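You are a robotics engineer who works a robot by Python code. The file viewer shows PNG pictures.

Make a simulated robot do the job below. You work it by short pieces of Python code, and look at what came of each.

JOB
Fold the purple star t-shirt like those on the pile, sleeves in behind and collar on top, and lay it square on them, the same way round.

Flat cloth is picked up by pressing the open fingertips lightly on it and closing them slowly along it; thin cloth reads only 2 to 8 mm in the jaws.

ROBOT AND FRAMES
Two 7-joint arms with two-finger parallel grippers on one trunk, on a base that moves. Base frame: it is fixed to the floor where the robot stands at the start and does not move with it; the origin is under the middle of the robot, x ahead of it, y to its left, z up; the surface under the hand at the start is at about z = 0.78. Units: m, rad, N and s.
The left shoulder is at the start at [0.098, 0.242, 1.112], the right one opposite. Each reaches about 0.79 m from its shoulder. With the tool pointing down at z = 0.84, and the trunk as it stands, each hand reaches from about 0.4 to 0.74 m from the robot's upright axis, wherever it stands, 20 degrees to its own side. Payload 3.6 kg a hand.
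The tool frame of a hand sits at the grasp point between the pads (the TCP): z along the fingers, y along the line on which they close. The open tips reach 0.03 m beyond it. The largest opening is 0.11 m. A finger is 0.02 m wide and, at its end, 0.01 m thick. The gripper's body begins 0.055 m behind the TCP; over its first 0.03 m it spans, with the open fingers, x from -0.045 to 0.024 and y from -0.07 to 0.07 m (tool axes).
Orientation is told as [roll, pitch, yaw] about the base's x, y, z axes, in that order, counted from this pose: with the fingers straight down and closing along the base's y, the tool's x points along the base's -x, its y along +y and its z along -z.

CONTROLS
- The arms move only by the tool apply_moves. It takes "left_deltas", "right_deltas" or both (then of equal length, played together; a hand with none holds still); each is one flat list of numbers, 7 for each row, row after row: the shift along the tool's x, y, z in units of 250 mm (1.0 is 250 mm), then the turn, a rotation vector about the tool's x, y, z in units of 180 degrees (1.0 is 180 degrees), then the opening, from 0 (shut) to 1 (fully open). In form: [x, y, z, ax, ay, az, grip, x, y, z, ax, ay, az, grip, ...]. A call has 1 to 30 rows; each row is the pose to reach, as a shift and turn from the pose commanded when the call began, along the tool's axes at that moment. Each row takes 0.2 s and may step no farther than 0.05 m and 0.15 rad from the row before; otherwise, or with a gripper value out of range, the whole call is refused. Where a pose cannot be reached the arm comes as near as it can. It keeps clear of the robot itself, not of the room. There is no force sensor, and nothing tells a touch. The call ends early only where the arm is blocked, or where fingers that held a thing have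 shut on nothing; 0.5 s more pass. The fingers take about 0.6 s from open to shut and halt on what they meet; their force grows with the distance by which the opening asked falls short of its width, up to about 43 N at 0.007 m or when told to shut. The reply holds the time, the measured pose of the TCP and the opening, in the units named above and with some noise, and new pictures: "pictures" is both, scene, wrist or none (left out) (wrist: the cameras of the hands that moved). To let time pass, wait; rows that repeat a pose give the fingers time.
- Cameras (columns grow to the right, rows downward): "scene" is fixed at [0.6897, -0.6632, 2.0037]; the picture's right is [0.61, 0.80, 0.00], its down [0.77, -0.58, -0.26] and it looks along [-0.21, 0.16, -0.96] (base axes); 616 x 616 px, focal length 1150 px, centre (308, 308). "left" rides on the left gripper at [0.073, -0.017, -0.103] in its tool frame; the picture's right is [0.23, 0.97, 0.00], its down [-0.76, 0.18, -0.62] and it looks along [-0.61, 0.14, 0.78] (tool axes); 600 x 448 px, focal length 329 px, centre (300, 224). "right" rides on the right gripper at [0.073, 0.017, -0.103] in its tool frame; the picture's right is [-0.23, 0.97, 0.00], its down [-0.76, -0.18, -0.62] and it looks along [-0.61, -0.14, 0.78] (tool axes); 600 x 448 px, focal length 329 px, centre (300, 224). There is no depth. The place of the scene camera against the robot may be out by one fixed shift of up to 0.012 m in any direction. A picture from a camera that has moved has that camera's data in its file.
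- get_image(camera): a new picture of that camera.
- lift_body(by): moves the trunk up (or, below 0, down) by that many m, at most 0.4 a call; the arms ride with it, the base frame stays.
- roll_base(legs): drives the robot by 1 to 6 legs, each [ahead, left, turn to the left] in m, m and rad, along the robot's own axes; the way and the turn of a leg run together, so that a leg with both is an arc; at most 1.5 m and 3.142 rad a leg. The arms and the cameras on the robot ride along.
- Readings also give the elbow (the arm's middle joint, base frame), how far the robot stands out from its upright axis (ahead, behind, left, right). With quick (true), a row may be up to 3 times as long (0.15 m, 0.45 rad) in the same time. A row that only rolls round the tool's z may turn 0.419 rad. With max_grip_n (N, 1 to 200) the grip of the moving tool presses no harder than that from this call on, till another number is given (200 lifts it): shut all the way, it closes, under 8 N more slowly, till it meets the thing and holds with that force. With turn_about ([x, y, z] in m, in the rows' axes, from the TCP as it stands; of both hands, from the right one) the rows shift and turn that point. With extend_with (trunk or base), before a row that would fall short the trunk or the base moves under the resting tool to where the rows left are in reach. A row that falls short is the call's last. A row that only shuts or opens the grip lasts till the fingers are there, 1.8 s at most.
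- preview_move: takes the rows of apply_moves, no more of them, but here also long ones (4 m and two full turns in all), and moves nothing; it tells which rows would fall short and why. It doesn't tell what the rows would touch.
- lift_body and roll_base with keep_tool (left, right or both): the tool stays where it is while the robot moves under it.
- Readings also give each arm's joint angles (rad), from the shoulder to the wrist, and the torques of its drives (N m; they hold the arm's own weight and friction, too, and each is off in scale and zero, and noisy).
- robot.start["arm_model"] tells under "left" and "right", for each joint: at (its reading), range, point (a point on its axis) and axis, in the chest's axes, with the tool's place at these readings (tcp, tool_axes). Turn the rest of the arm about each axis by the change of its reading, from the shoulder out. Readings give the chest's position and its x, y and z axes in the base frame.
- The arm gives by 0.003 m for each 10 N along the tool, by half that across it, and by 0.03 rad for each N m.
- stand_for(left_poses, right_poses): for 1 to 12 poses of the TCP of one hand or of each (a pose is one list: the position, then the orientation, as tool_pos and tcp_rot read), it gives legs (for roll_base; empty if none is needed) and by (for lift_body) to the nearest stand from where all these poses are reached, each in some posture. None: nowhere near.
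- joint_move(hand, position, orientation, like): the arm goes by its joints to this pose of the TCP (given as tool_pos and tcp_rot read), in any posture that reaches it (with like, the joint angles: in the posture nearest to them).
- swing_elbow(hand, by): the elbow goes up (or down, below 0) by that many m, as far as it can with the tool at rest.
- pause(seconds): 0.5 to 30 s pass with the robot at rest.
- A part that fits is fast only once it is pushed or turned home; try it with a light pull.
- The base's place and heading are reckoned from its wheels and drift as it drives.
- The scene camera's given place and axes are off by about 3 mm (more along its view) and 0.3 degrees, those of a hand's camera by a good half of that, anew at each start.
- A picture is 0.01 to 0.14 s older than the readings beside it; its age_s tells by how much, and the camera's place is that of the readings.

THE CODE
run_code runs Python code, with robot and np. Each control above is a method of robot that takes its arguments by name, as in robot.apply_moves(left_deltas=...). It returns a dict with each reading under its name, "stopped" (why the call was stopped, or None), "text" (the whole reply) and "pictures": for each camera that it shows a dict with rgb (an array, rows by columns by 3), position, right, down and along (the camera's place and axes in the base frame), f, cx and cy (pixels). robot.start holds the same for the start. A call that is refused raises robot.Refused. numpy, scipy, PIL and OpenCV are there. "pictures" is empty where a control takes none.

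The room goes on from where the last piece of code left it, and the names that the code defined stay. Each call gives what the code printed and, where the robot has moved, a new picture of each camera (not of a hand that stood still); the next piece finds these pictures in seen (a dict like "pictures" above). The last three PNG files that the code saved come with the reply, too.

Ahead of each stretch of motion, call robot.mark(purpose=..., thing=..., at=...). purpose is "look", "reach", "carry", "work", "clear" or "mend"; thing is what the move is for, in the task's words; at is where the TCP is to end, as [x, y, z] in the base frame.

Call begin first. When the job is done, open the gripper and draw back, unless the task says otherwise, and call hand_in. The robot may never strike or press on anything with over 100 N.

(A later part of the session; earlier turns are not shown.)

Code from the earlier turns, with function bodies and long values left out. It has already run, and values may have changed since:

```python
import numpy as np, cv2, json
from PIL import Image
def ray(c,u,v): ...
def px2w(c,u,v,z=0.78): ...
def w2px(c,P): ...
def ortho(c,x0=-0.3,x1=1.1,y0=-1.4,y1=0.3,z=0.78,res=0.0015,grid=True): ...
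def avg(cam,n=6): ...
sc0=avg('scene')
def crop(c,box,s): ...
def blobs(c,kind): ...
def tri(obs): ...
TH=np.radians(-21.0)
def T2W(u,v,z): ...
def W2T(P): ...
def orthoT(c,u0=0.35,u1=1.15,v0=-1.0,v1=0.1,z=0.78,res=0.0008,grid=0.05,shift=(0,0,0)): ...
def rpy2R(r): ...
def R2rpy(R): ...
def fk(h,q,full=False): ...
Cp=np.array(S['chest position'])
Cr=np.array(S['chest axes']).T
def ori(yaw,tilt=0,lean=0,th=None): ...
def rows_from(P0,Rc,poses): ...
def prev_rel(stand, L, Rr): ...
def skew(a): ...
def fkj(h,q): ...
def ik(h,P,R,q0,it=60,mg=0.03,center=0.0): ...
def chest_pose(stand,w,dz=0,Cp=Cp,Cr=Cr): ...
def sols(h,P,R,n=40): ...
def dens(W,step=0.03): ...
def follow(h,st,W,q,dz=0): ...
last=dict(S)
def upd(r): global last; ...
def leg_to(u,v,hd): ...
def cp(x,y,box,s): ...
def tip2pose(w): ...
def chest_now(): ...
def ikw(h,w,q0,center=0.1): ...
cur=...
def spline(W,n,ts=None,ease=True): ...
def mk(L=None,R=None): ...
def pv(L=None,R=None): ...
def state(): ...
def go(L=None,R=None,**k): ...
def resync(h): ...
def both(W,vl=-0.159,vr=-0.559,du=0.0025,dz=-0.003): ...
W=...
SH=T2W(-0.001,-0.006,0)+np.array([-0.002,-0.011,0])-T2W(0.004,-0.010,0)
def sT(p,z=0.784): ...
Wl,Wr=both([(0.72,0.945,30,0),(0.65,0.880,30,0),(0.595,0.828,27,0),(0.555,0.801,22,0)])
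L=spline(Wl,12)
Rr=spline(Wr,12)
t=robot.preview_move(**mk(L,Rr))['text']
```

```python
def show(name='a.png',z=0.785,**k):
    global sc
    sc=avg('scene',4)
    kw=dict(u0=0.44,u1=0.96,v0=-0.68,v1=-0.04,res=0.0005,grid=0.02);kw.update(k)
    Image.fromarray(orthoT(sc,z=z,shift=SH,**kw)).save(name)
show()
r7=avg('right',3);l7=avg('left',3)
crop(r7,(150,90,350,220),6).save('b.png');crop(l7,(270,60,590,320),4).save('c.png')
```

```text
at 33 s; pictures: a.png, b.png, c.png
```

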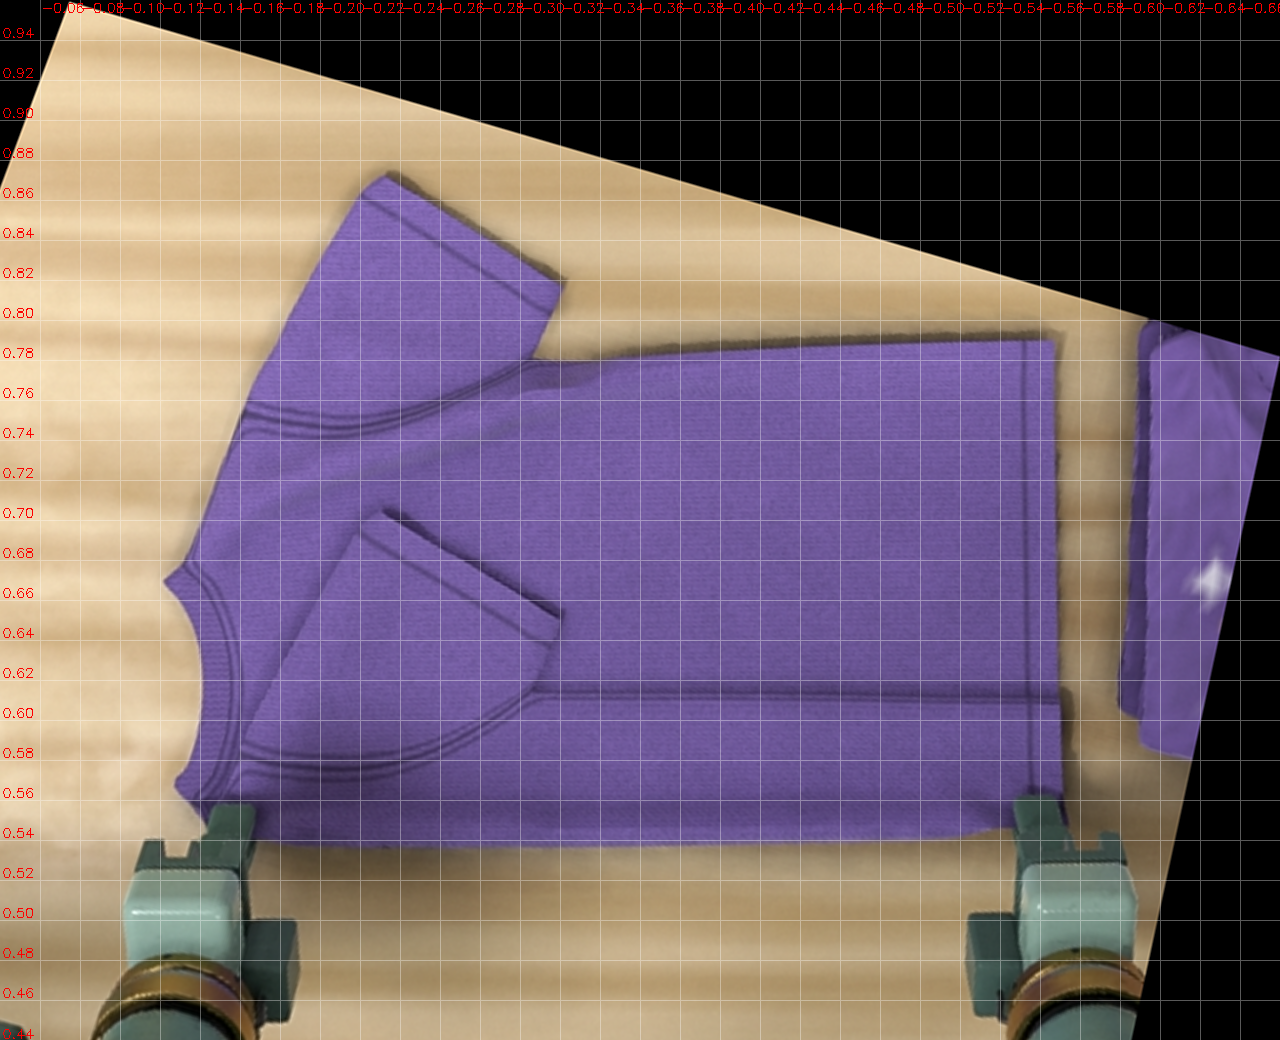

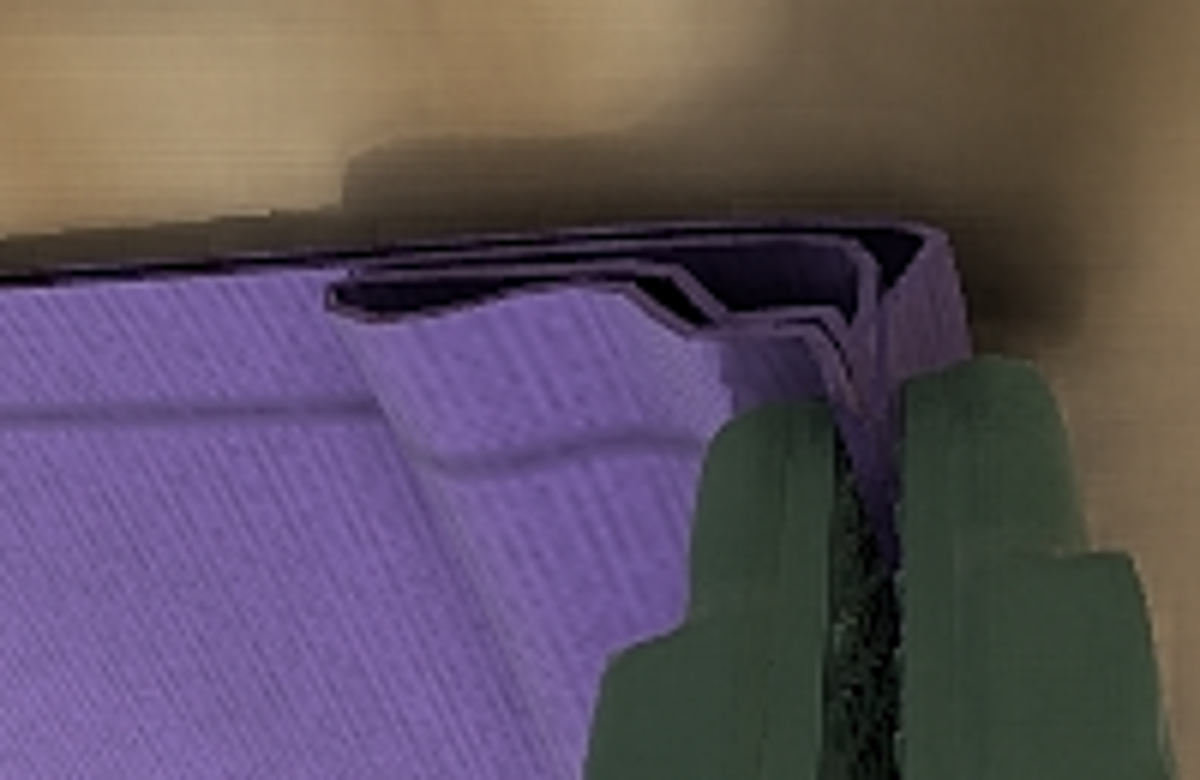

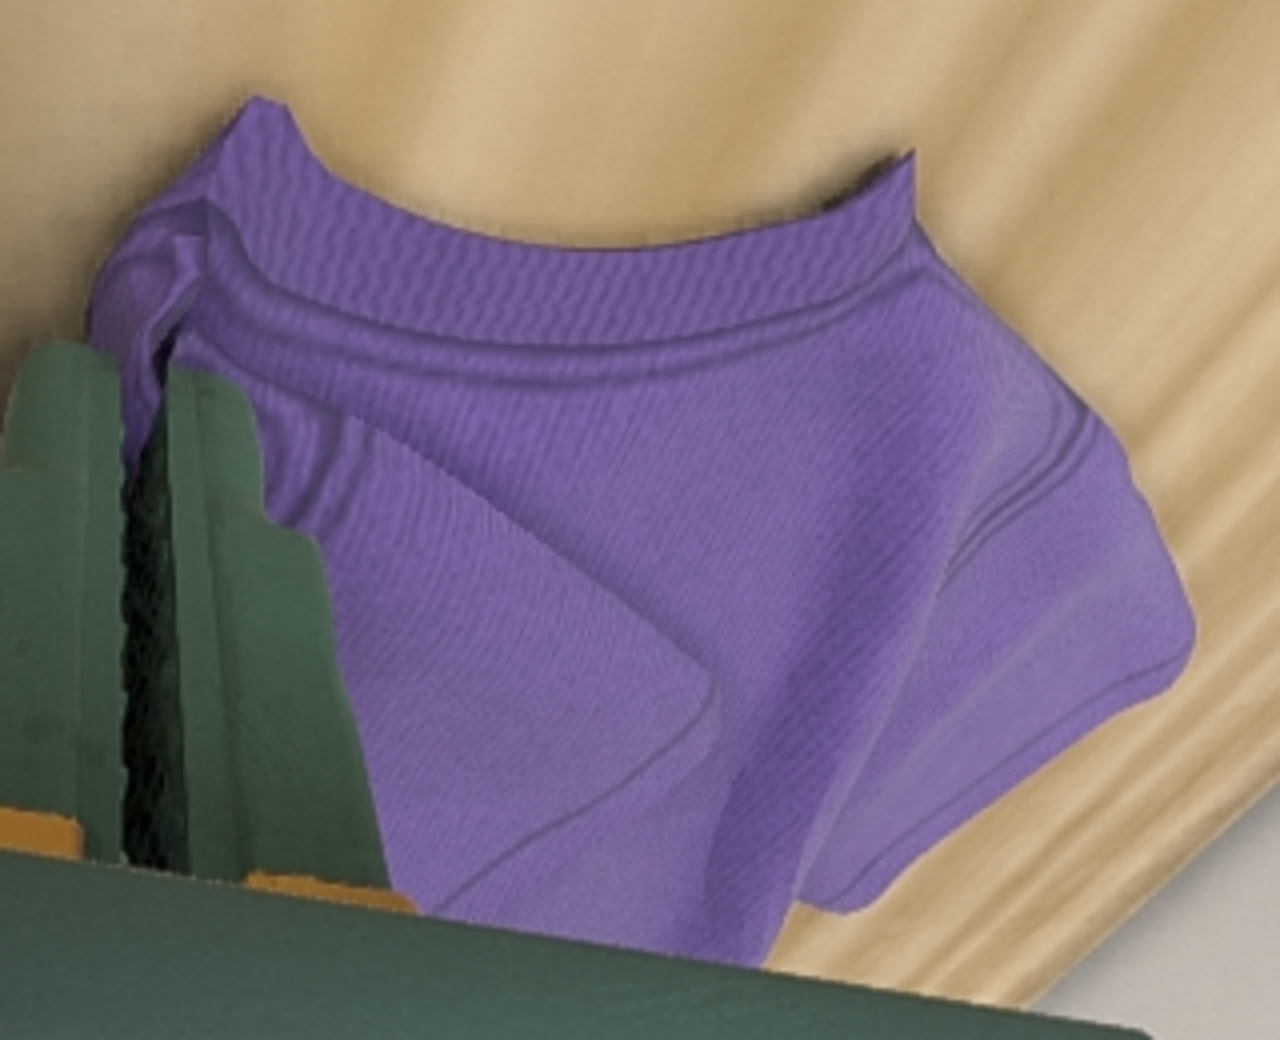

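```python
def segd(p1,q1,p2,q2):
    t=np.linspace(0,1,9)[:,None];A=p1+(q1-p1)*t;B=p2+(q2-p2)*t
    return np.linalg.norm(A[:,None]-B[None],axis=2).min()
def chain(h,q):
    P,R,J,ps=fkj(h,q);return [ps[1],ps[3],ps[5],P-0.06*R[:,2]]
def armgap(ql,qr):
    a=chain('left',ql);b=chain('right',qr)
    return min(segd(a[i],a[i+1],b[j],b[j+1]) for i in range(3) for j in range(3))
def chestgap(h,q):
    a=chain(h,q);t=np.linspace(0,1,9)[:,None];A=np.vstack([a[1]+(a[2]-a[1])*t,a[2]+(a[3]-a[2])*t]);A=(Cr@A.T).T+Cp
    return np.hypot(A[:,0]-0.04,A[:,1]*0.75).min()
QN=np.array([1.6,0.6,-1.5,1.6,2.0,-1.9,0.0])
def evalst(st,WL,WR,n=3,verbose=False):
    def dn(W):
        W=np.array(W,float);return np.vstack([W[0]]+[a+(b-a)*k/n for a,b in zip(W[:-1],W[1:]) for k in range(1,n+1)])
    ql=QN.copy();qr=QN.copy();E=0;G=1;C=1;M=9
    for i,(a,b) in enumerate(zip(dn(WL),dn(WR))):
        ql,e1,_=ik('left',*chest_pose(st,a),ql,it=60 if i==0 else 20,center=0.1);qr,e2,_=ik('right',*chest_pose(st,b),qr,it=60 if i==0 else 20,center=0.1)
        g=armgap(ql,qr);cg=min(chestgap('left',ql),chestgap('right',qr))
        E=max(E,e1,e2);G=min(G,g);C=min(C,cg)
        if verbose: print(ql.round(2),qr.round(2),'%.3f %.3f gap %.3f chest %.3f'%(e1,e2,g,cg))
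        if E>0.03 and not verbose: break
    return E,G,C
def half(uf=0.69,un=0.55,yl=-180,yr=0):
    P=[(-0.548,0.785,0),(-0.37,0.96,15),(-0.18,0.805,35)]
    return [(uf,v,z,yl,t,-90) for v,z,t in P],[(un,v,z,yr,t,-90) for v,z,t in P]
res=[]
for su in (0.08,0.14,0.20):
  for sv in (-0.37,-0.29,-0.21,-0.13):
    for hd in (0,-20,-40,-60):
        E,G,C=evalst((su,sv,hd),*half());res.append((E,G,C,su,sv,hd))
for x in sorted(res)[:16]: print(np.round(x,3))
```

```text
[  0.03    0.14    0.322   0.2    -0.21  -60.   ]
[  0.03    0.14    0.321   0.2    -0.13  -60.   ]
[  0.032   0.161   0.341   0.14   -0.13  -60.   ]
[  0.032   0.12    0.357   0.14   -0.13  -40.   ]
[  0.033   0.115   0.346   0.08   -0.37  -20.   ]
[  0.033   0.157   0.305   0.2    -0.37  -60.   ]
[  0.034   0.14    0.318   0.2    -0.29  -60.   ]
[  0.035   0.14    0.288   0.2    -0.29  -40.   ]
[  0.036   0.167   0.341   0.14   -0.21  -60.   ]
[  0.036   0.142   0.338   0.2    -0.21  -20.   ]
[  0.036   0.14    0.29    0.2    -0.37  -40.   ]
[  0.039   0.14    0.285   0.2    -0.21  -40.   ]
[ 0.039  0.127  0.31   0.2   -0.37   0.   ]
[  0.045   0.119   0.345   0.08   -0.29  -20.   ]
[ 0.048  0.133  0.341  0.14  -0.37   0.   ]
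[  0.052   0.11    0.345   0.08   -0.21  -40.   ]
at 33 s; pictures: none, as the robot has not moved
```

```python
def best1(st,a,b):
    ql,e1,_=ik('left',*chest_pose(st,a),QN,it=50,center=0.1);qr,e2,_=ik('right',*chest_pose(st,b),QN,it=50,center=0.1)
    return max(e1,e2),armgap(ql,qr),min(chestgap('left',ql),chestgap('right',qr)),e1,e2,ql,qr
for name,(v,z,t) in {'start':(-0.548,0.785,0),'mid':(-0.37,0.96,10),'end':(-0.18,0.805,20)}.items():
    print(name)
    for su in (0.12,0.2):
      for hd in (0,-25,-50,-75):
        s=''
        for sv in (-0.45,-0.37,-0.29,-0.21,-0.13,-0.05,0.03):
            o=best1((su,sv,hd),(0.69,v,z,-180,t,-90),(0.55,v,z,0,t,-90));s+=' | %.2f %.2f g%.2f'%(o[3],o[4],o[1])
        print(su,hd,s)
```

```text
start
0.12 0  | 0.00 0.00 g0.10 | 0.06 0.00 g0.13 | 0.13 0.00 g0.17 | 0.21 0.00 g0.23 | 0.29 0.00 g0.29 | 0.37 0.00 g0.36 | 0.46 0.00 g0.42
0.12 -25  | 0.00 0.00 g0.13 | 0.00 0.00 g0.13 | 0.00 0.00 g0.12 | 0.09 0.00 g0.16 | 0.14 0.00 g0.19 | 0.23 0.00 g0.25 | 0.31 0.00 g0.32
0.12 -50  | 0.00 0.12 g0.20 | 0.00 0.05 g0.16 | 0.00 0.00 g0.14 | 0.00 0.00 g0.14 | 0.00 0.00 g0.12 | 0.06 0.02 g0.14 | 0.13 0.06 g0.16
0.12 -75  | 0.00 0.22 g0.25 | 0.00 0.25 g0.32 | 0.00 0.20 g0.30 | 0.00 0.18 g0.28 | 0.00 0.14 g0.28 | 0.00 0.16 g0.29 | 0.03 0.20 g0.28
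0.2 0  | 0.00 0.00 g0.13 | 0.02 0.00 g0.14 | 0.12 0.00 g0.18 | 0.21 0.00 g0.24 | 0.29 0.00 g0.30 | 0.38 0.00 g0.38 | 0.46 0.00 g0.41
0.2 -25  | 0.00 0.00 g0.14 | 0.00 0.00 g0.14 | 0.00 0.00 g0.14 | 0.01 0.00 g0.13 | 0.07 0.00 g0.15 | 0.14 0.00 g0.19 | 0.25 0.00 g0.29
0.2 -50  | 0.00 0.03 g0.15 | 0.00 0.00 g0.14 | 0.00 0.00 g0.14 | 0.00 0.00 g0.14 | 0.00 0.00 g0.14 | 0.03 0.00 g0.13 | 0.10 0.00 g0.14
0.2 -75  | 0.00 0.17 g0.23 | 0.00 0.12 g0.24 | 0.00 0.13 g0.22 | 0.00 0.10 g0.21 | 0.00 0.09 g0.21 | 0.00 0.08 g0.22 | 0.00 0.12 g0.24
mid
0.12 0  | 0.00 0.00 g0.11 | 0.00 0.00 g0.12 | 0.00 0.00 g0.12 | 0.01 0.00 g0.11 | 0.07 0.00 g0.14 | 0.15 0.00 g0.18 | 0.21 0.00 g0.21
0.12 -25  | 0.00 0.13 g0.16 | 0.00 0.03 g0.14 | 0.00 0.00 g0.14 | 0.00 0.00 g0.14 | 0.00 0.00 g0.13 | 0.00 0.00 g0.12 | 0.05 0.00 g0.12
0.12 -50  | 0.00 0.21 g0.18 | 0.00 0.23 g0.24 | 0.00 0.15 g0.20 | 0.00 0.08 g0.17 | 0.00 0.03 g0.15 | 0.00 0.00 g0.14 | 0.00 0.00 g0.14
0.12 -75  | 0.03 0.29 g0.06 | 0.00 0.28 g0.10 | 0.00 0.27 g0.20 | 0.00 0.26 g0.27 | 0.00 0.16 g0.26 | 0.00 0.22 g0.29 | 0.00 0.18 g0.28
0.2 0  | 0.00 0.00 g0.13 | 0.00 0.00 g0.13 | 0.00 0.00 g0.13 | 0.00 0.00 g0.13 | 0.05 0.00 g0.15 | 0.14 0.00 g0.20 | 0.21 0.00 g0.23
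0.2 -25  | 0.00 0.09 g0.13 | 0.00 0.00 g0.14 | 0.00 0.00 g0.14 | 0.00 0.00 g0.14 | 0.00 0.00 g0.14 | 0.00 0.00 g0.14 | 0.02 0.00 g0.13
0.2 -50  | 0.00 0.17 g0.10 | 0.00 0.16 g0.19 | 0.00 0.07 g0.16 | 0.00 0.01 g0.14 | 0.00 0.00 g0.14 | 0.00 0.00 g0.14 | 0.00 0.00 g0.14
0.2 -75  | 0.08 0.24 g0.07 | 0.02 0.19 g0.07 | 0.01 0.20 g0.14 | 0.00 0.14 g0.19 | 0.00 0.13 g0.21 | 0.00 0.11 g0.20 | 0.00 0.09 g0.20
end
0.12 0  | 0.00 0.20 g0.19 | 0.00 0.10 g0.15 | 0.00 0.00 g0.10 | 0.00 0.00 g0.11 | 0.00 0.00 g0.11 | 0.00 0.00 g0.11 | 0.02 0.00 g0.11
0.12 -25  | 0.00 0.30 g0.27 | 0.00 0.21 g0.26 | 0.00 0.15 g0.22 | 0.00 0.10 g0.16 | 0.00 0.02 g0.14 | 0.00 0.00 g0.13 | 0.00 0.00 g0.13
0.12 -50  | 0.00 0.34 g0.24 | 0.00 0.33 g0.20 | 0.00 0.31 g0.25 | 0.00 0.22 g0.23 | 0.00 0.19 g0.25 | 0.00 0.14 g0.21 | 0.00 0.08 g0.18
0.12 -75  | 0.06 0.27 g0.25 | 0.04 0.28 g0.29 | 0.01 0.26 g0.26 | 0.00 0.26 g0.24 | 0.00 0.23 g0.20 | 0.00 0.26 g0.23 | 0.00 0.26 g0.28
0.2 0  | 0.00 0.15 g0.17 | 0.00 0.08 g0.13 | 0.00 0.00 g0.12 | 0.00 0.00 g0.12 | 0.00 0.00 g0.13 | 0.00 0.00 g0.13 | 0.00 0.00 g0.13
0.2 -25  | 0.00 0.26 g0.22 | 0.00 0.22 g0.24 | 0.00 0.12 g0.20 | 0.00 0.06 g0.15 | 0.00 0.00 g0.14 | 0.00 0.00 g0.14 | 0.00 0.00 g0.14
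0.2 -50  | 0.00 0.29 g0.25 | 0.00 0.25 g0.22 | 0.00 0.21 g0.18 | 0.00 0.16 g0.19 | 0.00 0.11 g0.20 | 0.00 0.05 g0.16 | 0.00 0.00 g0.14
0.2 -75  | 0.11 0.21 g0.28 | 0.08 0.22 g0.31 | 0.04 0.21 g0.28 | 0.00 0.17 g0.22 | 0.00 0.17 g0.19 | 0.00 0.16 g0.19 | 0.00 0.14 g0.23
at 33 s; pictures: none, as the robot has not moved
```

```python
def half2(t0,t1,uf=0.69,un=0.552):
    WL=[(uf,-0.545,0.785,-180,t0,0),(uf,-0.37,0.96,-180,t0/2,-45),(uf,-0.187,0.805,-180,t1,-90)]
    WR=[(un,-0.545,0.785,0,t0/2,0),(un,-0.37,0.96,0,t0/4,-45),(un,-0.187,0.805,0,t1,-90)]
    return WL,WR
res=[]
for su in (0.17,0.21):
  for sv in (-0.37,-0.33,-0.29,-0.25):
    for hd in (0,-8,-16,-24):
      for t0,t1 in ((0,0),(0,10),(12,0),(12,10)):
        E,G,C=evalst((su,sv,hd),*half2(t0,t1),n=2);res.append((round(E,3),-G,C,su,sv,hd,t0,t1))
for x in sorted(res)[:20]: print(np.round(x,3))
```

```text
[ 0.    -0.111  0.292  0.21  -0.37   0.    12.     0.   ]
[ 0.004 -0.13   0.3    0.21  -0.33  -8.     0.     0.   ]
[ 0.004 -0.114  0.295  0.21  -0.33  -8.    12.     0.   ]
[ 0.006 -0.108  0.322  0.17  -0.33  -8.    12.     0.   ]
[  0.007  -0.113   0.295   0.21   -0.25  -16.     12.      0.   ]
[  0.008  -0.113   0.287   0.21   -0.25  -16.     12.     10.   ]
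[ 0.008 -0.107  0.332  0.17  -0.37   0.    12.     0.   ]
[ 0.009 -0.119  0.302  0.21  -0.37   0.     0.     0.   ]
[  0.01   -0.132   0.29    0.21   -0.29  -16.      0.      0.   ]
[ 0.01  -0.123  0.322  0.17  -0.33  -8.     0.     0.   ]
[  0.01   -0.114   0.29    0.21   -0.29  -16.     12.      0.   ]
[  0.015  -0.111   0.325   0.17   -0.25  -16.     12.      0.   ]
[  0.016  -0.132   0.287   0.21   -0.25  -16.      0.     10.   ]
[  0.016  -0.132   0.295   0.21   -0.25  -16.      0.      0.   ]
[  0.018  -0.111   0.319   0.17   -0.25  -16.     12.     10.   ]
[  0.019  -0.135   0.285   0.21   -0.25  -24.      0.      0.   ]
[  0.02   -0.114   0.285   0.21   -0.25  -24.     12.      0.   ]
[  0.022  -0.122   0.321   0.17   -0.29  -16.      0.      0.   ]
[  0.024  -0.111   0.32    0.17   -0.29  -16.     12.      0.   ]
[  0.029  -0.128   0.319   0.17   -0.25  -16.      0.     10.   ]
at 33 s; pictures: none, as the robot has not moved
```

```python
rel=[(0.556,0.802,22,0.014),(0.555,0.804,22,0.026),(0.551,0.816,21,0.03),(0.549,0.836,18,0.034)]
La,Ra=both(rel)
Lb=spline([La[-1],(0.58,-0.168,0.875,-90,12,0,0.035),(0.70,-0.205,0.88,-90,3,0,0.035),(0.808,-0.236,0.835,-90,0,0,0.035)],12)
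Rb=spline([Ra[-1],(0.575,-0.558,0.87,90,12,0,0.035),(0.66,-0.553,0.875,90,3,0,0.035),(0.732,-0.549,0.83,90,0,0,0.035)],12)
L=np.vstack([La,Lb]);Rr=np.vstack([Ra,Rb])
t=robot.preview_move(**mk(L,Rr))['text'];print(t)
assert 'every row' in t
robot.mark(purpose='clear',thing='purple star t-shirt (first side)',at=T2W(0.549,-0.159,0.865).tolist())
r=go(La,Ra)
robot.mark(purpose='reach',thing='purple star t-shirt (far sleeve and far hem corner)',at=T2W(0.845,-0.236,0.815).tolist())
show()
```

```text
left hand would fall short: row 2, 3, 4, 5 (row 2: joint 4 at its end (1 is at the shoulder); short by 0.004 m and 0.0 rad; another posture of the arm reaches the last pose; with extend_with the robot looks for a place from which the rows are in reach)
Traceback (most recent call last):
  File "code30", line 8, in <module>
    assert 'every row' in t
           ^^^^^^^^^^^^^^^^
AssertionError
at 33 s; pictures: scene
```

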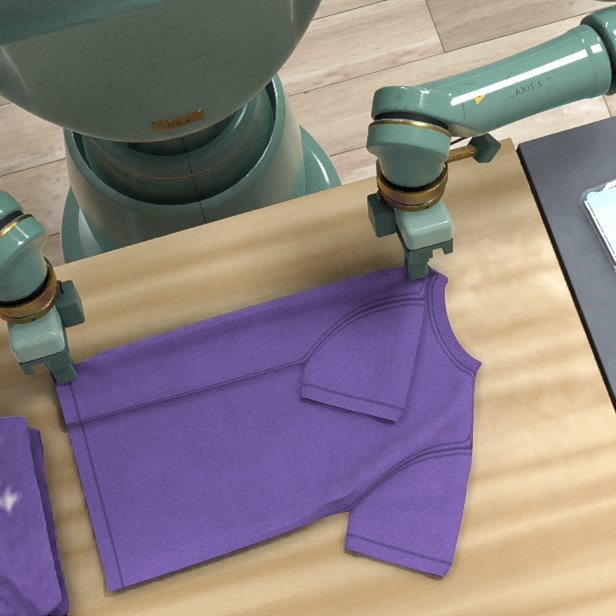

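```python
rel=[(0.557,0.802,21.5,0.014),(0.556,0.804,20,0.026),(0.553,0.816,16.5,0.03),(0.552,0.836,12,0.034)]
La,Ra=both(rel)
Lb=spline([La[-1],(0.585,-0.168,0.872,-90,8,0,0.035),(0.70,-0.205,0.88,-90,2,0,0.035),(0.808,-0.236,0.835,-90,0,0,0.035)],11)
Rb=spline([Ra[-1],(0.58,-0.558,0.868,90,8,0,0.035),(0.66,-0.553,0.872,90,2,0,0.035),(0.732,-0.549,0.83,90,0,0,0.035)],11)
L=np.vstack([La,Lb]);Rr=np.vstack([Ra,Rb])
t=robot.preview_move(**mk(L,Rr))['text'];print(t)
assert 'every row' in t
robot.mark(purpose='clear',thing='purple star t-shirt (first side)',at=T2W(0.552,-0.159,0.865).tolist())
r=go(La,Ra)
show()
```

```text
every row is in reach
left tip [0.552, -0.1584, 0.8354] err mm [-0.1  0.6 -0.6] rot err [-0.002 -0.002  0.001] open 0.0342 
    q [1.332, 0.998, -1.339, 2.463, 1.742, -1.991, 0.501] tq [8.64, 2.34, 5.68, 1.48, -0.17, -0.03, -0.04] elbow [0.436 0.122 1.033]
right tip [0.5545, -0.5587, 0.8334] err mm [-0.   0.3  0.4] rot err [ 0.002  0.    -0.003] open 0.0342 
    q [1.658, 0.939, -1.696, 2.435, 1.679, -1.768, 0.506] tq [11.37, 1.14, 5.23, 0.91, -0.22, -0.21, -0.01] elbow [ 0.462 -0.843  1.082]
t 34.8 stopped None chest [ 0.239 -0.366  1.117]
at 35 s; pictures: scene, right, left, a.png
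```

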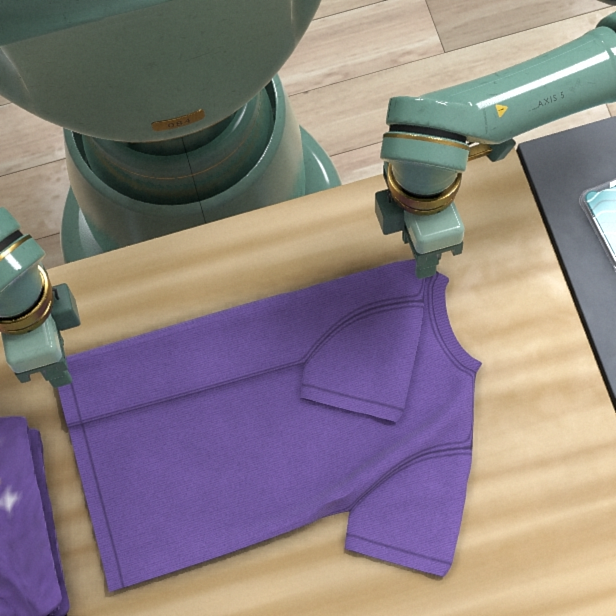

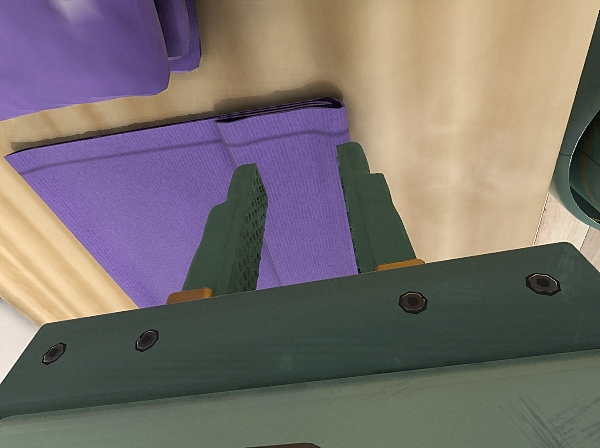

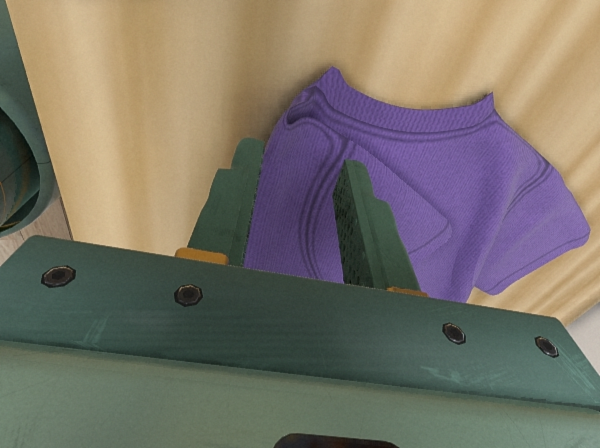

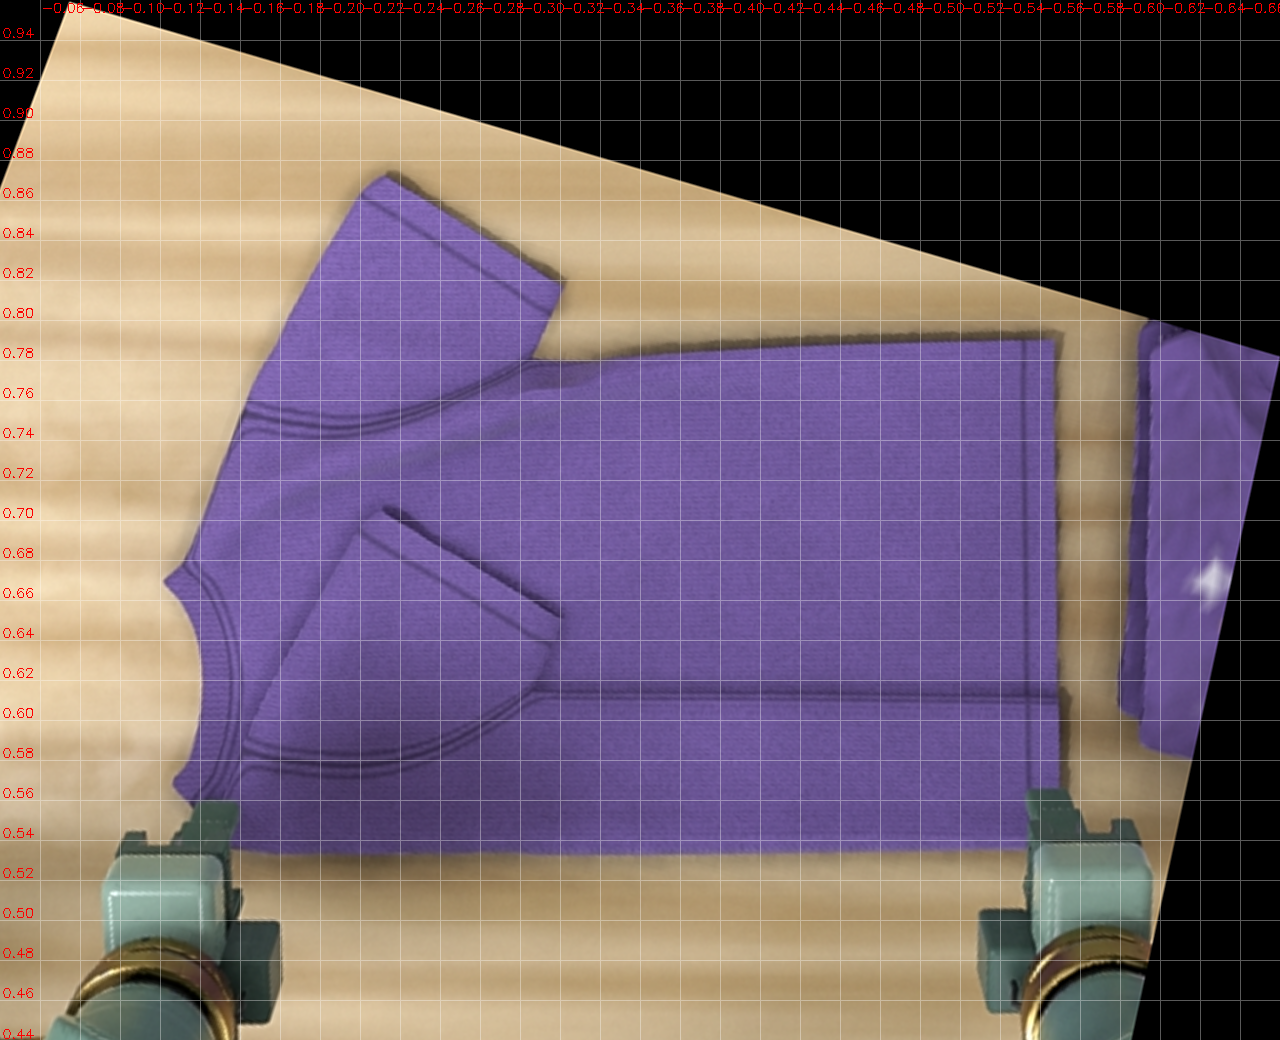

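```python
def where(h):
    R=rpy2R(last[h+'_tcp_rot']);return W2T(np.array(last[h+'_tool_pos'])+0.03*R[:,2])
def roll(u,v,hd,keep=None):
    b0=np.array(last['robot x, y, heading'])
    k={} if keep is None else {'keep_tool':keep}
    r=upd(robot.roll_base(legs=[leg_to(u,v,hd)],**k));b1=np.array(last['robot x, y, heading'])
    for h in ('left','right'):
        if keep is None: cur[h][3]+=np.degrees(b1[2]-b0[2]);cur[h][5]+=np.degrees(b1[2]-b0[2]) if cur[h][4] else 0
        resync(h);cur[h][:3]=where(h)
    print('base',W2T([b1[0],b1[1],0]),np.degrees(b1[2]-TH),r['stopped']);state();return r
robot.mark(purpose='reach',thing='purple star t-shirt (far sleeve and far hem corner)',at=T2W(0.845,-0.236,0.815).tolist())
r=go(Lb,Rb)
b=W2T(list(last['robot x, y, heading'][:2])+[0])
r=roll(b[0]+0.035,b[1],np.degrees(last['robot x, y, heading'][2]-TH))
def hv(zl=0.787,zr=0.784,w=0.16,res=0.0005):
    global lw,rw
    lw=avg('left',3);rw=avg('right',3);ims=[]
    for c,h,z in ((lw,'left',zl),(rw,'right',zr)):
        p=where(h);pu=round(p[0]/0.02)*0.02;pv_=round(p[1]/0.02)*0.02
        im=orthoT(c,u0=pu-w,u1=pu+w,v0=pv_-w,v1=pv_+w,z=z,res=res,grid=0.02)
        cv2.drawMarker(im,(int((pv_+w-p[1])/res),int((pu+w-p[0])/res)),(0,255,0),0,14,1);ims.append(im[:int(2*w/res)-1,:int(2*w/res)-1])
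    Image.fromarray(np.hstack(ims)).save('b.png')
hv()
```

```text
left tip [0.8074, -0.2362, 0.8339] err mm [-0.5 -0.2 -1.1] rot err [ 0.002  0.002 -0.002] open 0.0342 
    q [1.539, 0.227, -1.236, 0.935, 1.878, -2.014, -0.244] tq [17.86, 0.03, 4.26, 1.79, -0.05, 0.03, 0.03] elbow [ 0.563 -0.082  1.045]
right tip [0.7316, -0.5486, 0.8297] err mm [-0.3  0.4 -0.3] rot err [ 0.002  0.002 -0.   ] open 0.0342 
    q [1.662, 0.583, -1.573, 1.485, 2.033, -1.796, -0.11] tq [17.25, 2.0, 6.61, 0.52, -0.14, -0.05, 0.07] elbow [ 0.53  -0.756  1.077]
t 37.5 stopped None chest [ 0.24  -0.365  1.117]
base [ 0.195 -0.367  0.   ] -0.314029978866623 None
left tip [0.8423, -0.2365, 0.8342] err mm [0. 0. 0.] rot err [0. 0. 0.] open 0.0342 
    q [1.538, 0.229, -1.236, 0.939, 1.874, -2.012, -0.243] tq [18.13, -0.43, 5.05, 2.28, -0.05, 0.09, 0.0] elbow [ 0.598 -0.081  1.045]
right tip [0.767, -0.5497, 0.8301] err mm [0. 0. 0.] rot err [0. 0. 0.] open 0.0342 
    q [1.662, 0.585, -1.573, 1.484, 2.032, -1.796, -0.11] tq [17.06, 1.27, 6.56, 0.56, -0.16, -0.05, 0.04] elbow [ 0.566 -0.756  1.077]
t 38.8 stopped None chest [ 0.274 -0.365  1.117]
at 39 s; pictures: scene, right, left, b.png
```

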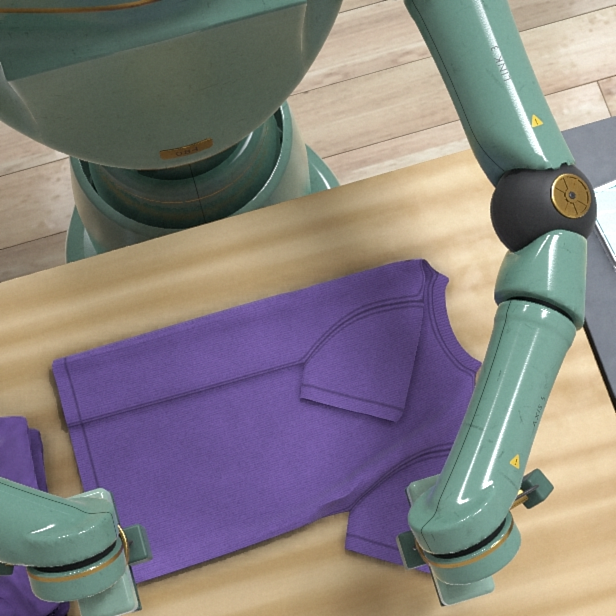

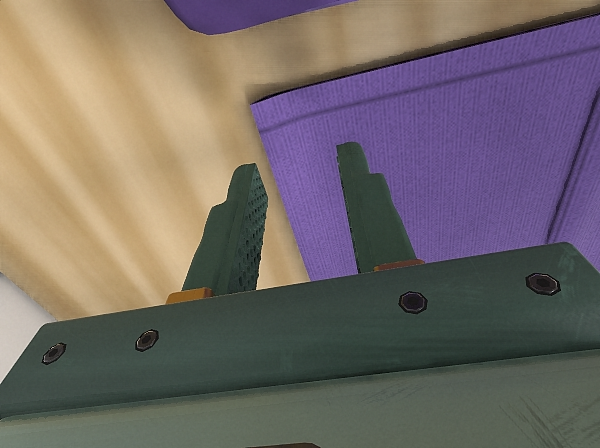

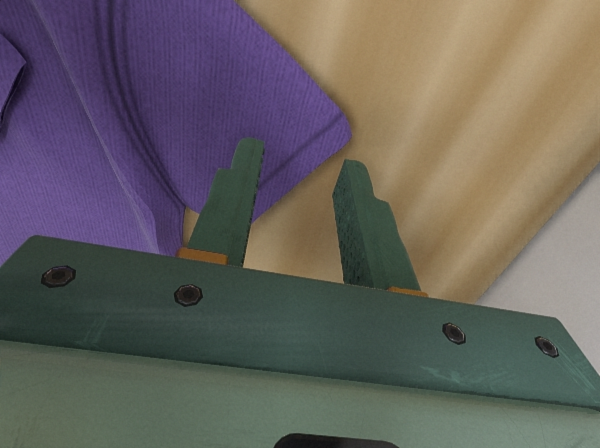

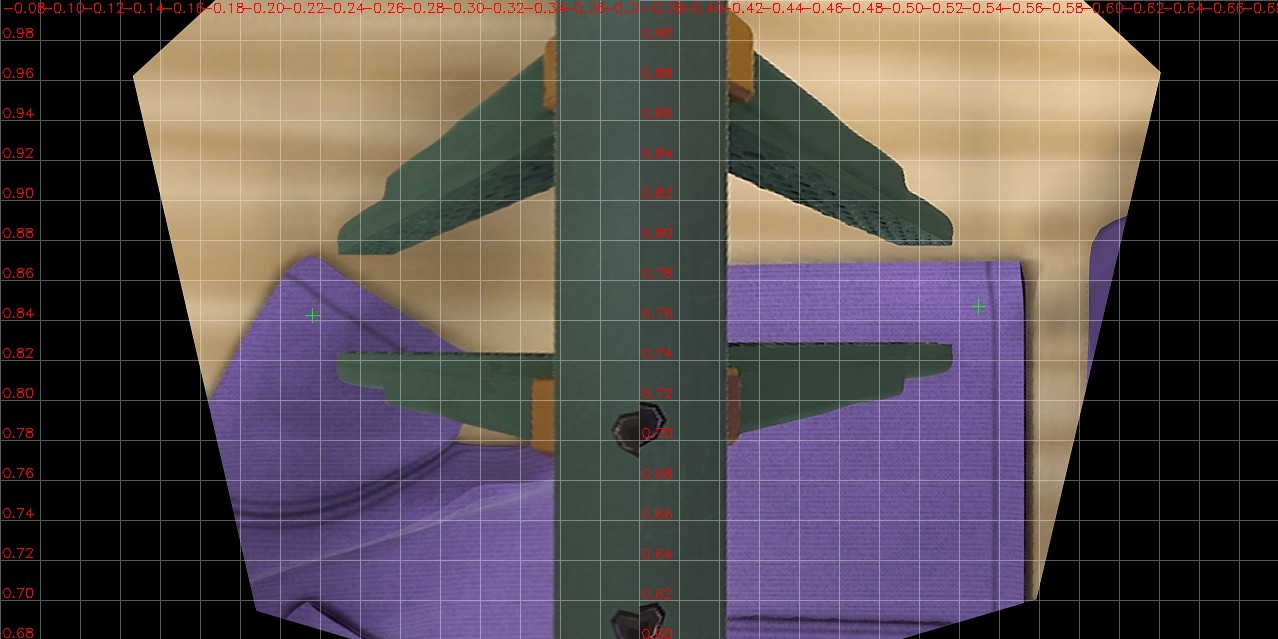

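```python
g0=0.034
L=list(spline([cur['left'],(0.841,-0.237,0.7855,-90,0,0,g0)],5));Rr=list(spline([cur['right'],(0.765,-0.553,0.7815,90,0,0,g0)],5))
for g in [0.034,0.029,0.024,0.019,0.014,0.0,0.0]:
    s=(g0-max(g,0.003))/2
    L.append((0.841-s,-0.237,0.7855,-90,0,0,g));Rr.append((0.765-s,-0.553,0.7815,90,0,0,g))
t=robot.preview_move(**mk(L,Rr))['text'];print(t);assert 'every row' in t
r=go(L,Rr)
```

```text
every row is in reach
left tip [0.8263, -0.2371, 0.7871] err mm [ 0.7 -0.1  1.6] rot err [-0.    -0.002 -0.004] open 0.0038 
    q [1.443, 0.26, -1.248, 1.012, 1.785, -1.922, -0.251] tq [15.22, -0.01, 4.39, 2.01, 0.15, -0.2, -0.04] elbow [ 0.588 -0.072  1.016]
right tip [0.7491, -0.5534, 0.7825] err mm [-0.4 -0.4  1. ] rot err [-0.    -0.002 -0.001] open 0.0045 
    q [1.562, 0.613, -1.583, 1.534, 1.908, -1.707, -0.117] tq [15.49, 1.18, 5.97, 0.4, 0.03, -0.16, -0.02] elbow [ 0.556 -0.764  1.051]
t 41.3 stopped None chest [ 0.274 -0.365  1.117]
at 41 s; pictures: scene, right, left
```

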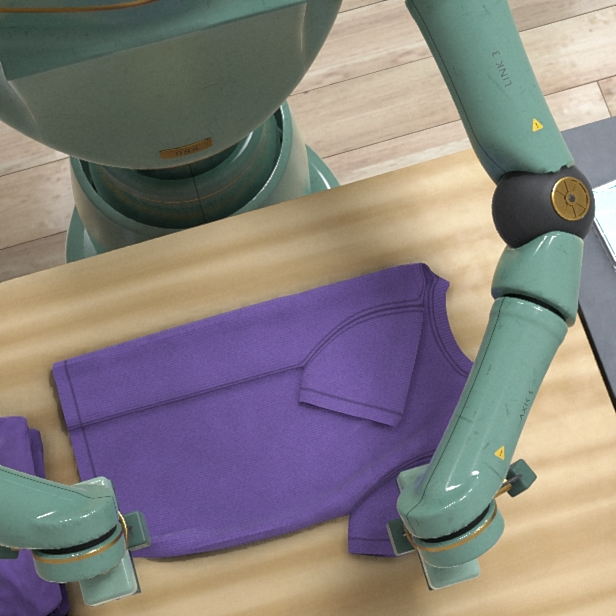

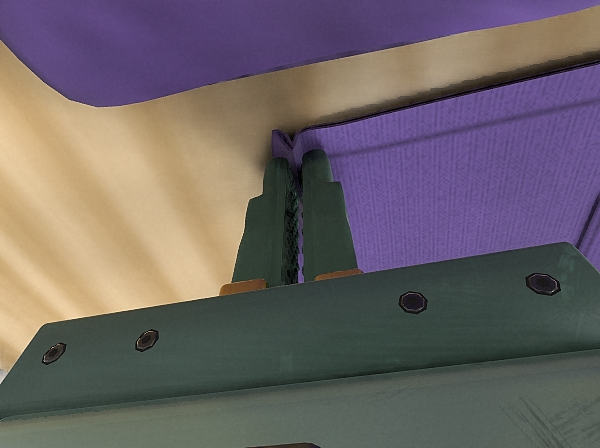

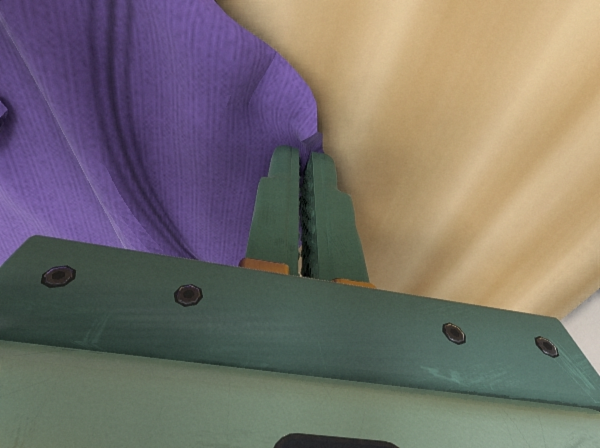

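```python
ts=[0,0.25,0.5,0.75,1]
WL=[(0.8255,-0.237,0.7855,-90,0,0,0),(0.783,-0.237,0.853,-90,7,0,0),(0.714,-0.237,0.892,-90,16,0,0),(0.650,-0.237,0.860,-90,25,0,0),(0.612,-0.237,0.808,-90,30,0,0)]
WR=[(0.7495,-0.553,0.7815,90,0,0,0),(0.735,-0.553,0.808,90,10,0,0),(0.712,-0.553,0.822,90,23,0,0),(0.693,-0.553,0.815,90,35,0,0),(0.685,-0.553,0.799,90,42,0,0)]
L=spline(WL,18,ts);Rr=spline(WR,18,ts)
t=robot.preview_move(**mk(L,Rr))['text'];print(t);assert 'every row' in t
robot.mark(purpose='work',thing='purple star t-shirt: fold the second side and sleeve in',at=T2W(0.597,-0.237,0.834).tolist())
r=go(L,Rr);show()
```

```text
every row is in reach
left tip [0.6125, -0.2371, 0.8079] err mm [ 0.7 -0.2  0. ] rot err [-0.     0.006  0.002] open 0.0038 
    q [1.326, 0.691, -1.604, 2.436, 1.297, -2.112, 0.845] tq [9.51, 0.27, 5.01, 2.24, -0.44, -0.19, -0.1] elbow [0.526 0.051 0.996]
right tip [0.6849, -0.5532, 0.7989] err mm [-0.  -0.2 -0.1] rot err [ 0.     0.002 -0.001] open 0.0045 
    q [1.368, 0.89, -1.712, 2.323, 0.824, -1.686, 0.55] tq [11.27, 2.33, 5.03, 2.2, -0.75, -0.34, 0.07] elbow [ 0.489 -0.832  1.02 ]
t 45.3 stopped None chest [ 0.274 -0.365  1.117]
at 45 s; pictures: scene, right, left, a.png
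```

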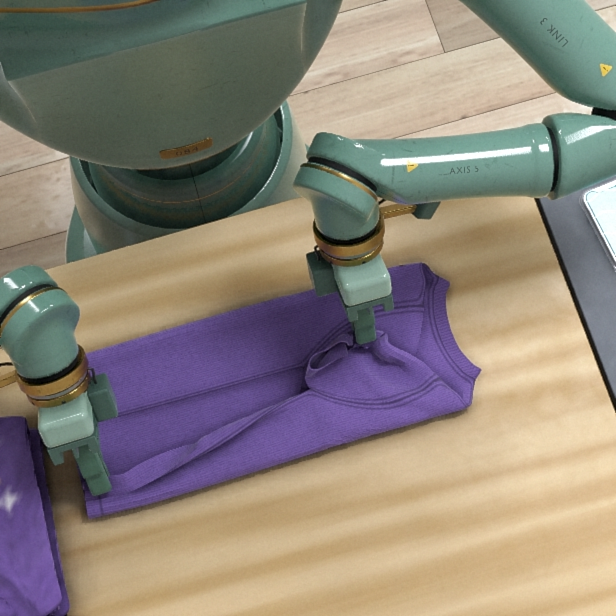

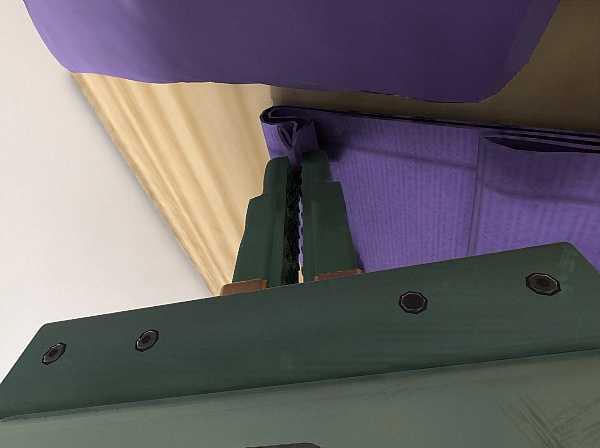

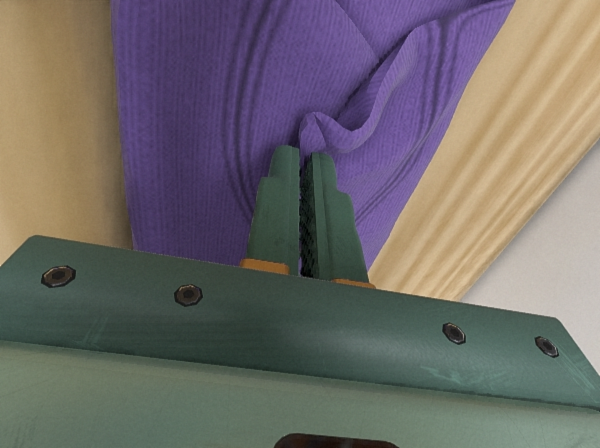

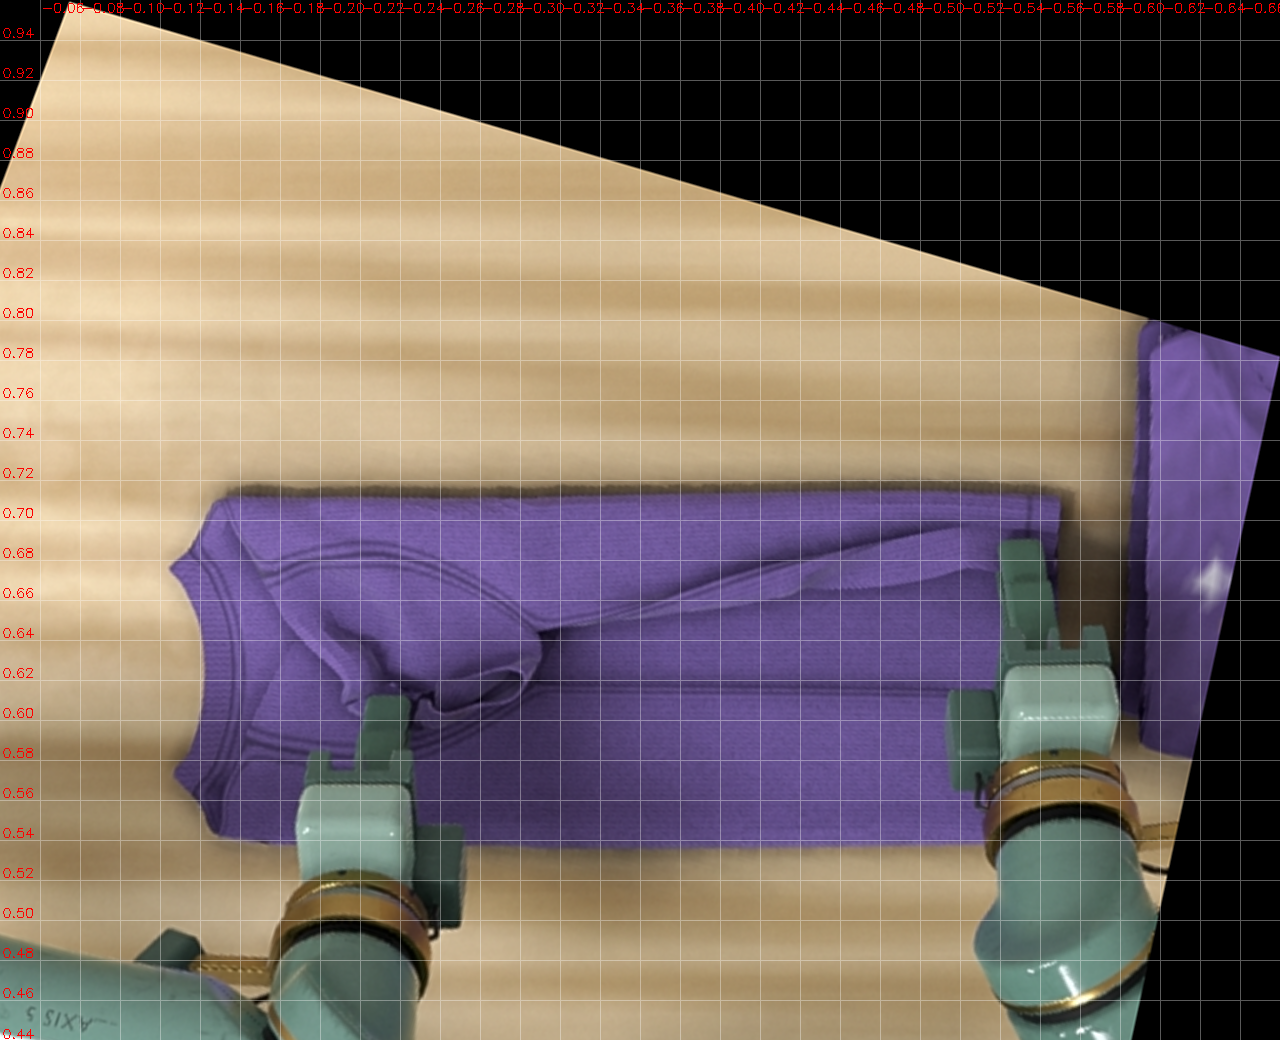

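```python
L=[(0.610,-0.237,0.810,-90,29,0,0.014),(0.604,-0.237,0.814,-90,27,0,0.026),(0.593,-0.237,0.823,-90,23,0,0.032),(0.583,-0.237,0.84,-90,18,0,0.034),(0.58,-0.237,0.862,-90,14,0,0.034)]
Rr=[(0.682,-0.553,0.803,90,42,0,0.014),(0.675,-0.553,0.809,90,42,0,0.026),(0.662,-0.553,0.819,90,39,0,0.032),(0.648,-0.553,0.835,90,34,0,0.034),(0.64,-0.553,0.858,90,28,0,0.034)]
t=robot.preview_move(**mk(L,Rr))['text'];print(t);assert 'every row' in t
robot.mark(purpose='clear',thing='purple star t-shirt (second side)',at=T2W(0.573,-0.237,0.89).tolist())
r=go(L,Rr);show()
```

```text
every row is in reach
left tip [0.5804, -0.2371, 0.8622] err mm [ 0.3 -0.2  0.2] rot err [ 0.003 -0.002 -0.002] open 0.0349 
    q [1.56, 0.688, -1.499, 2.445, 1.874, -2.101, 0.867] tq [10.9, 0.77, 5.66, 0.5, -0.21, -0.12, -0.05] elbow [0.549 0.05  1.056]
right tip [0.6395, -0.5529, 0.8581] err mm [-0.4  0.   0.1] rot err [ 0.002  0.004 -0.   ] open 0.0323 
    q [1.567, 0.923, -1.59, 2.457, 1.438, -1.859, 0.565] tq [11.68, 1.45, 5.36, 0.85, -0.44, -0.35, 0.02] elbow [ 0.497 -0.84   1.066]
t 46.9 stopped None chest [ 0.274 -0.365  1.117]
at 47 s; pictures: scene, right, left, a.png
```

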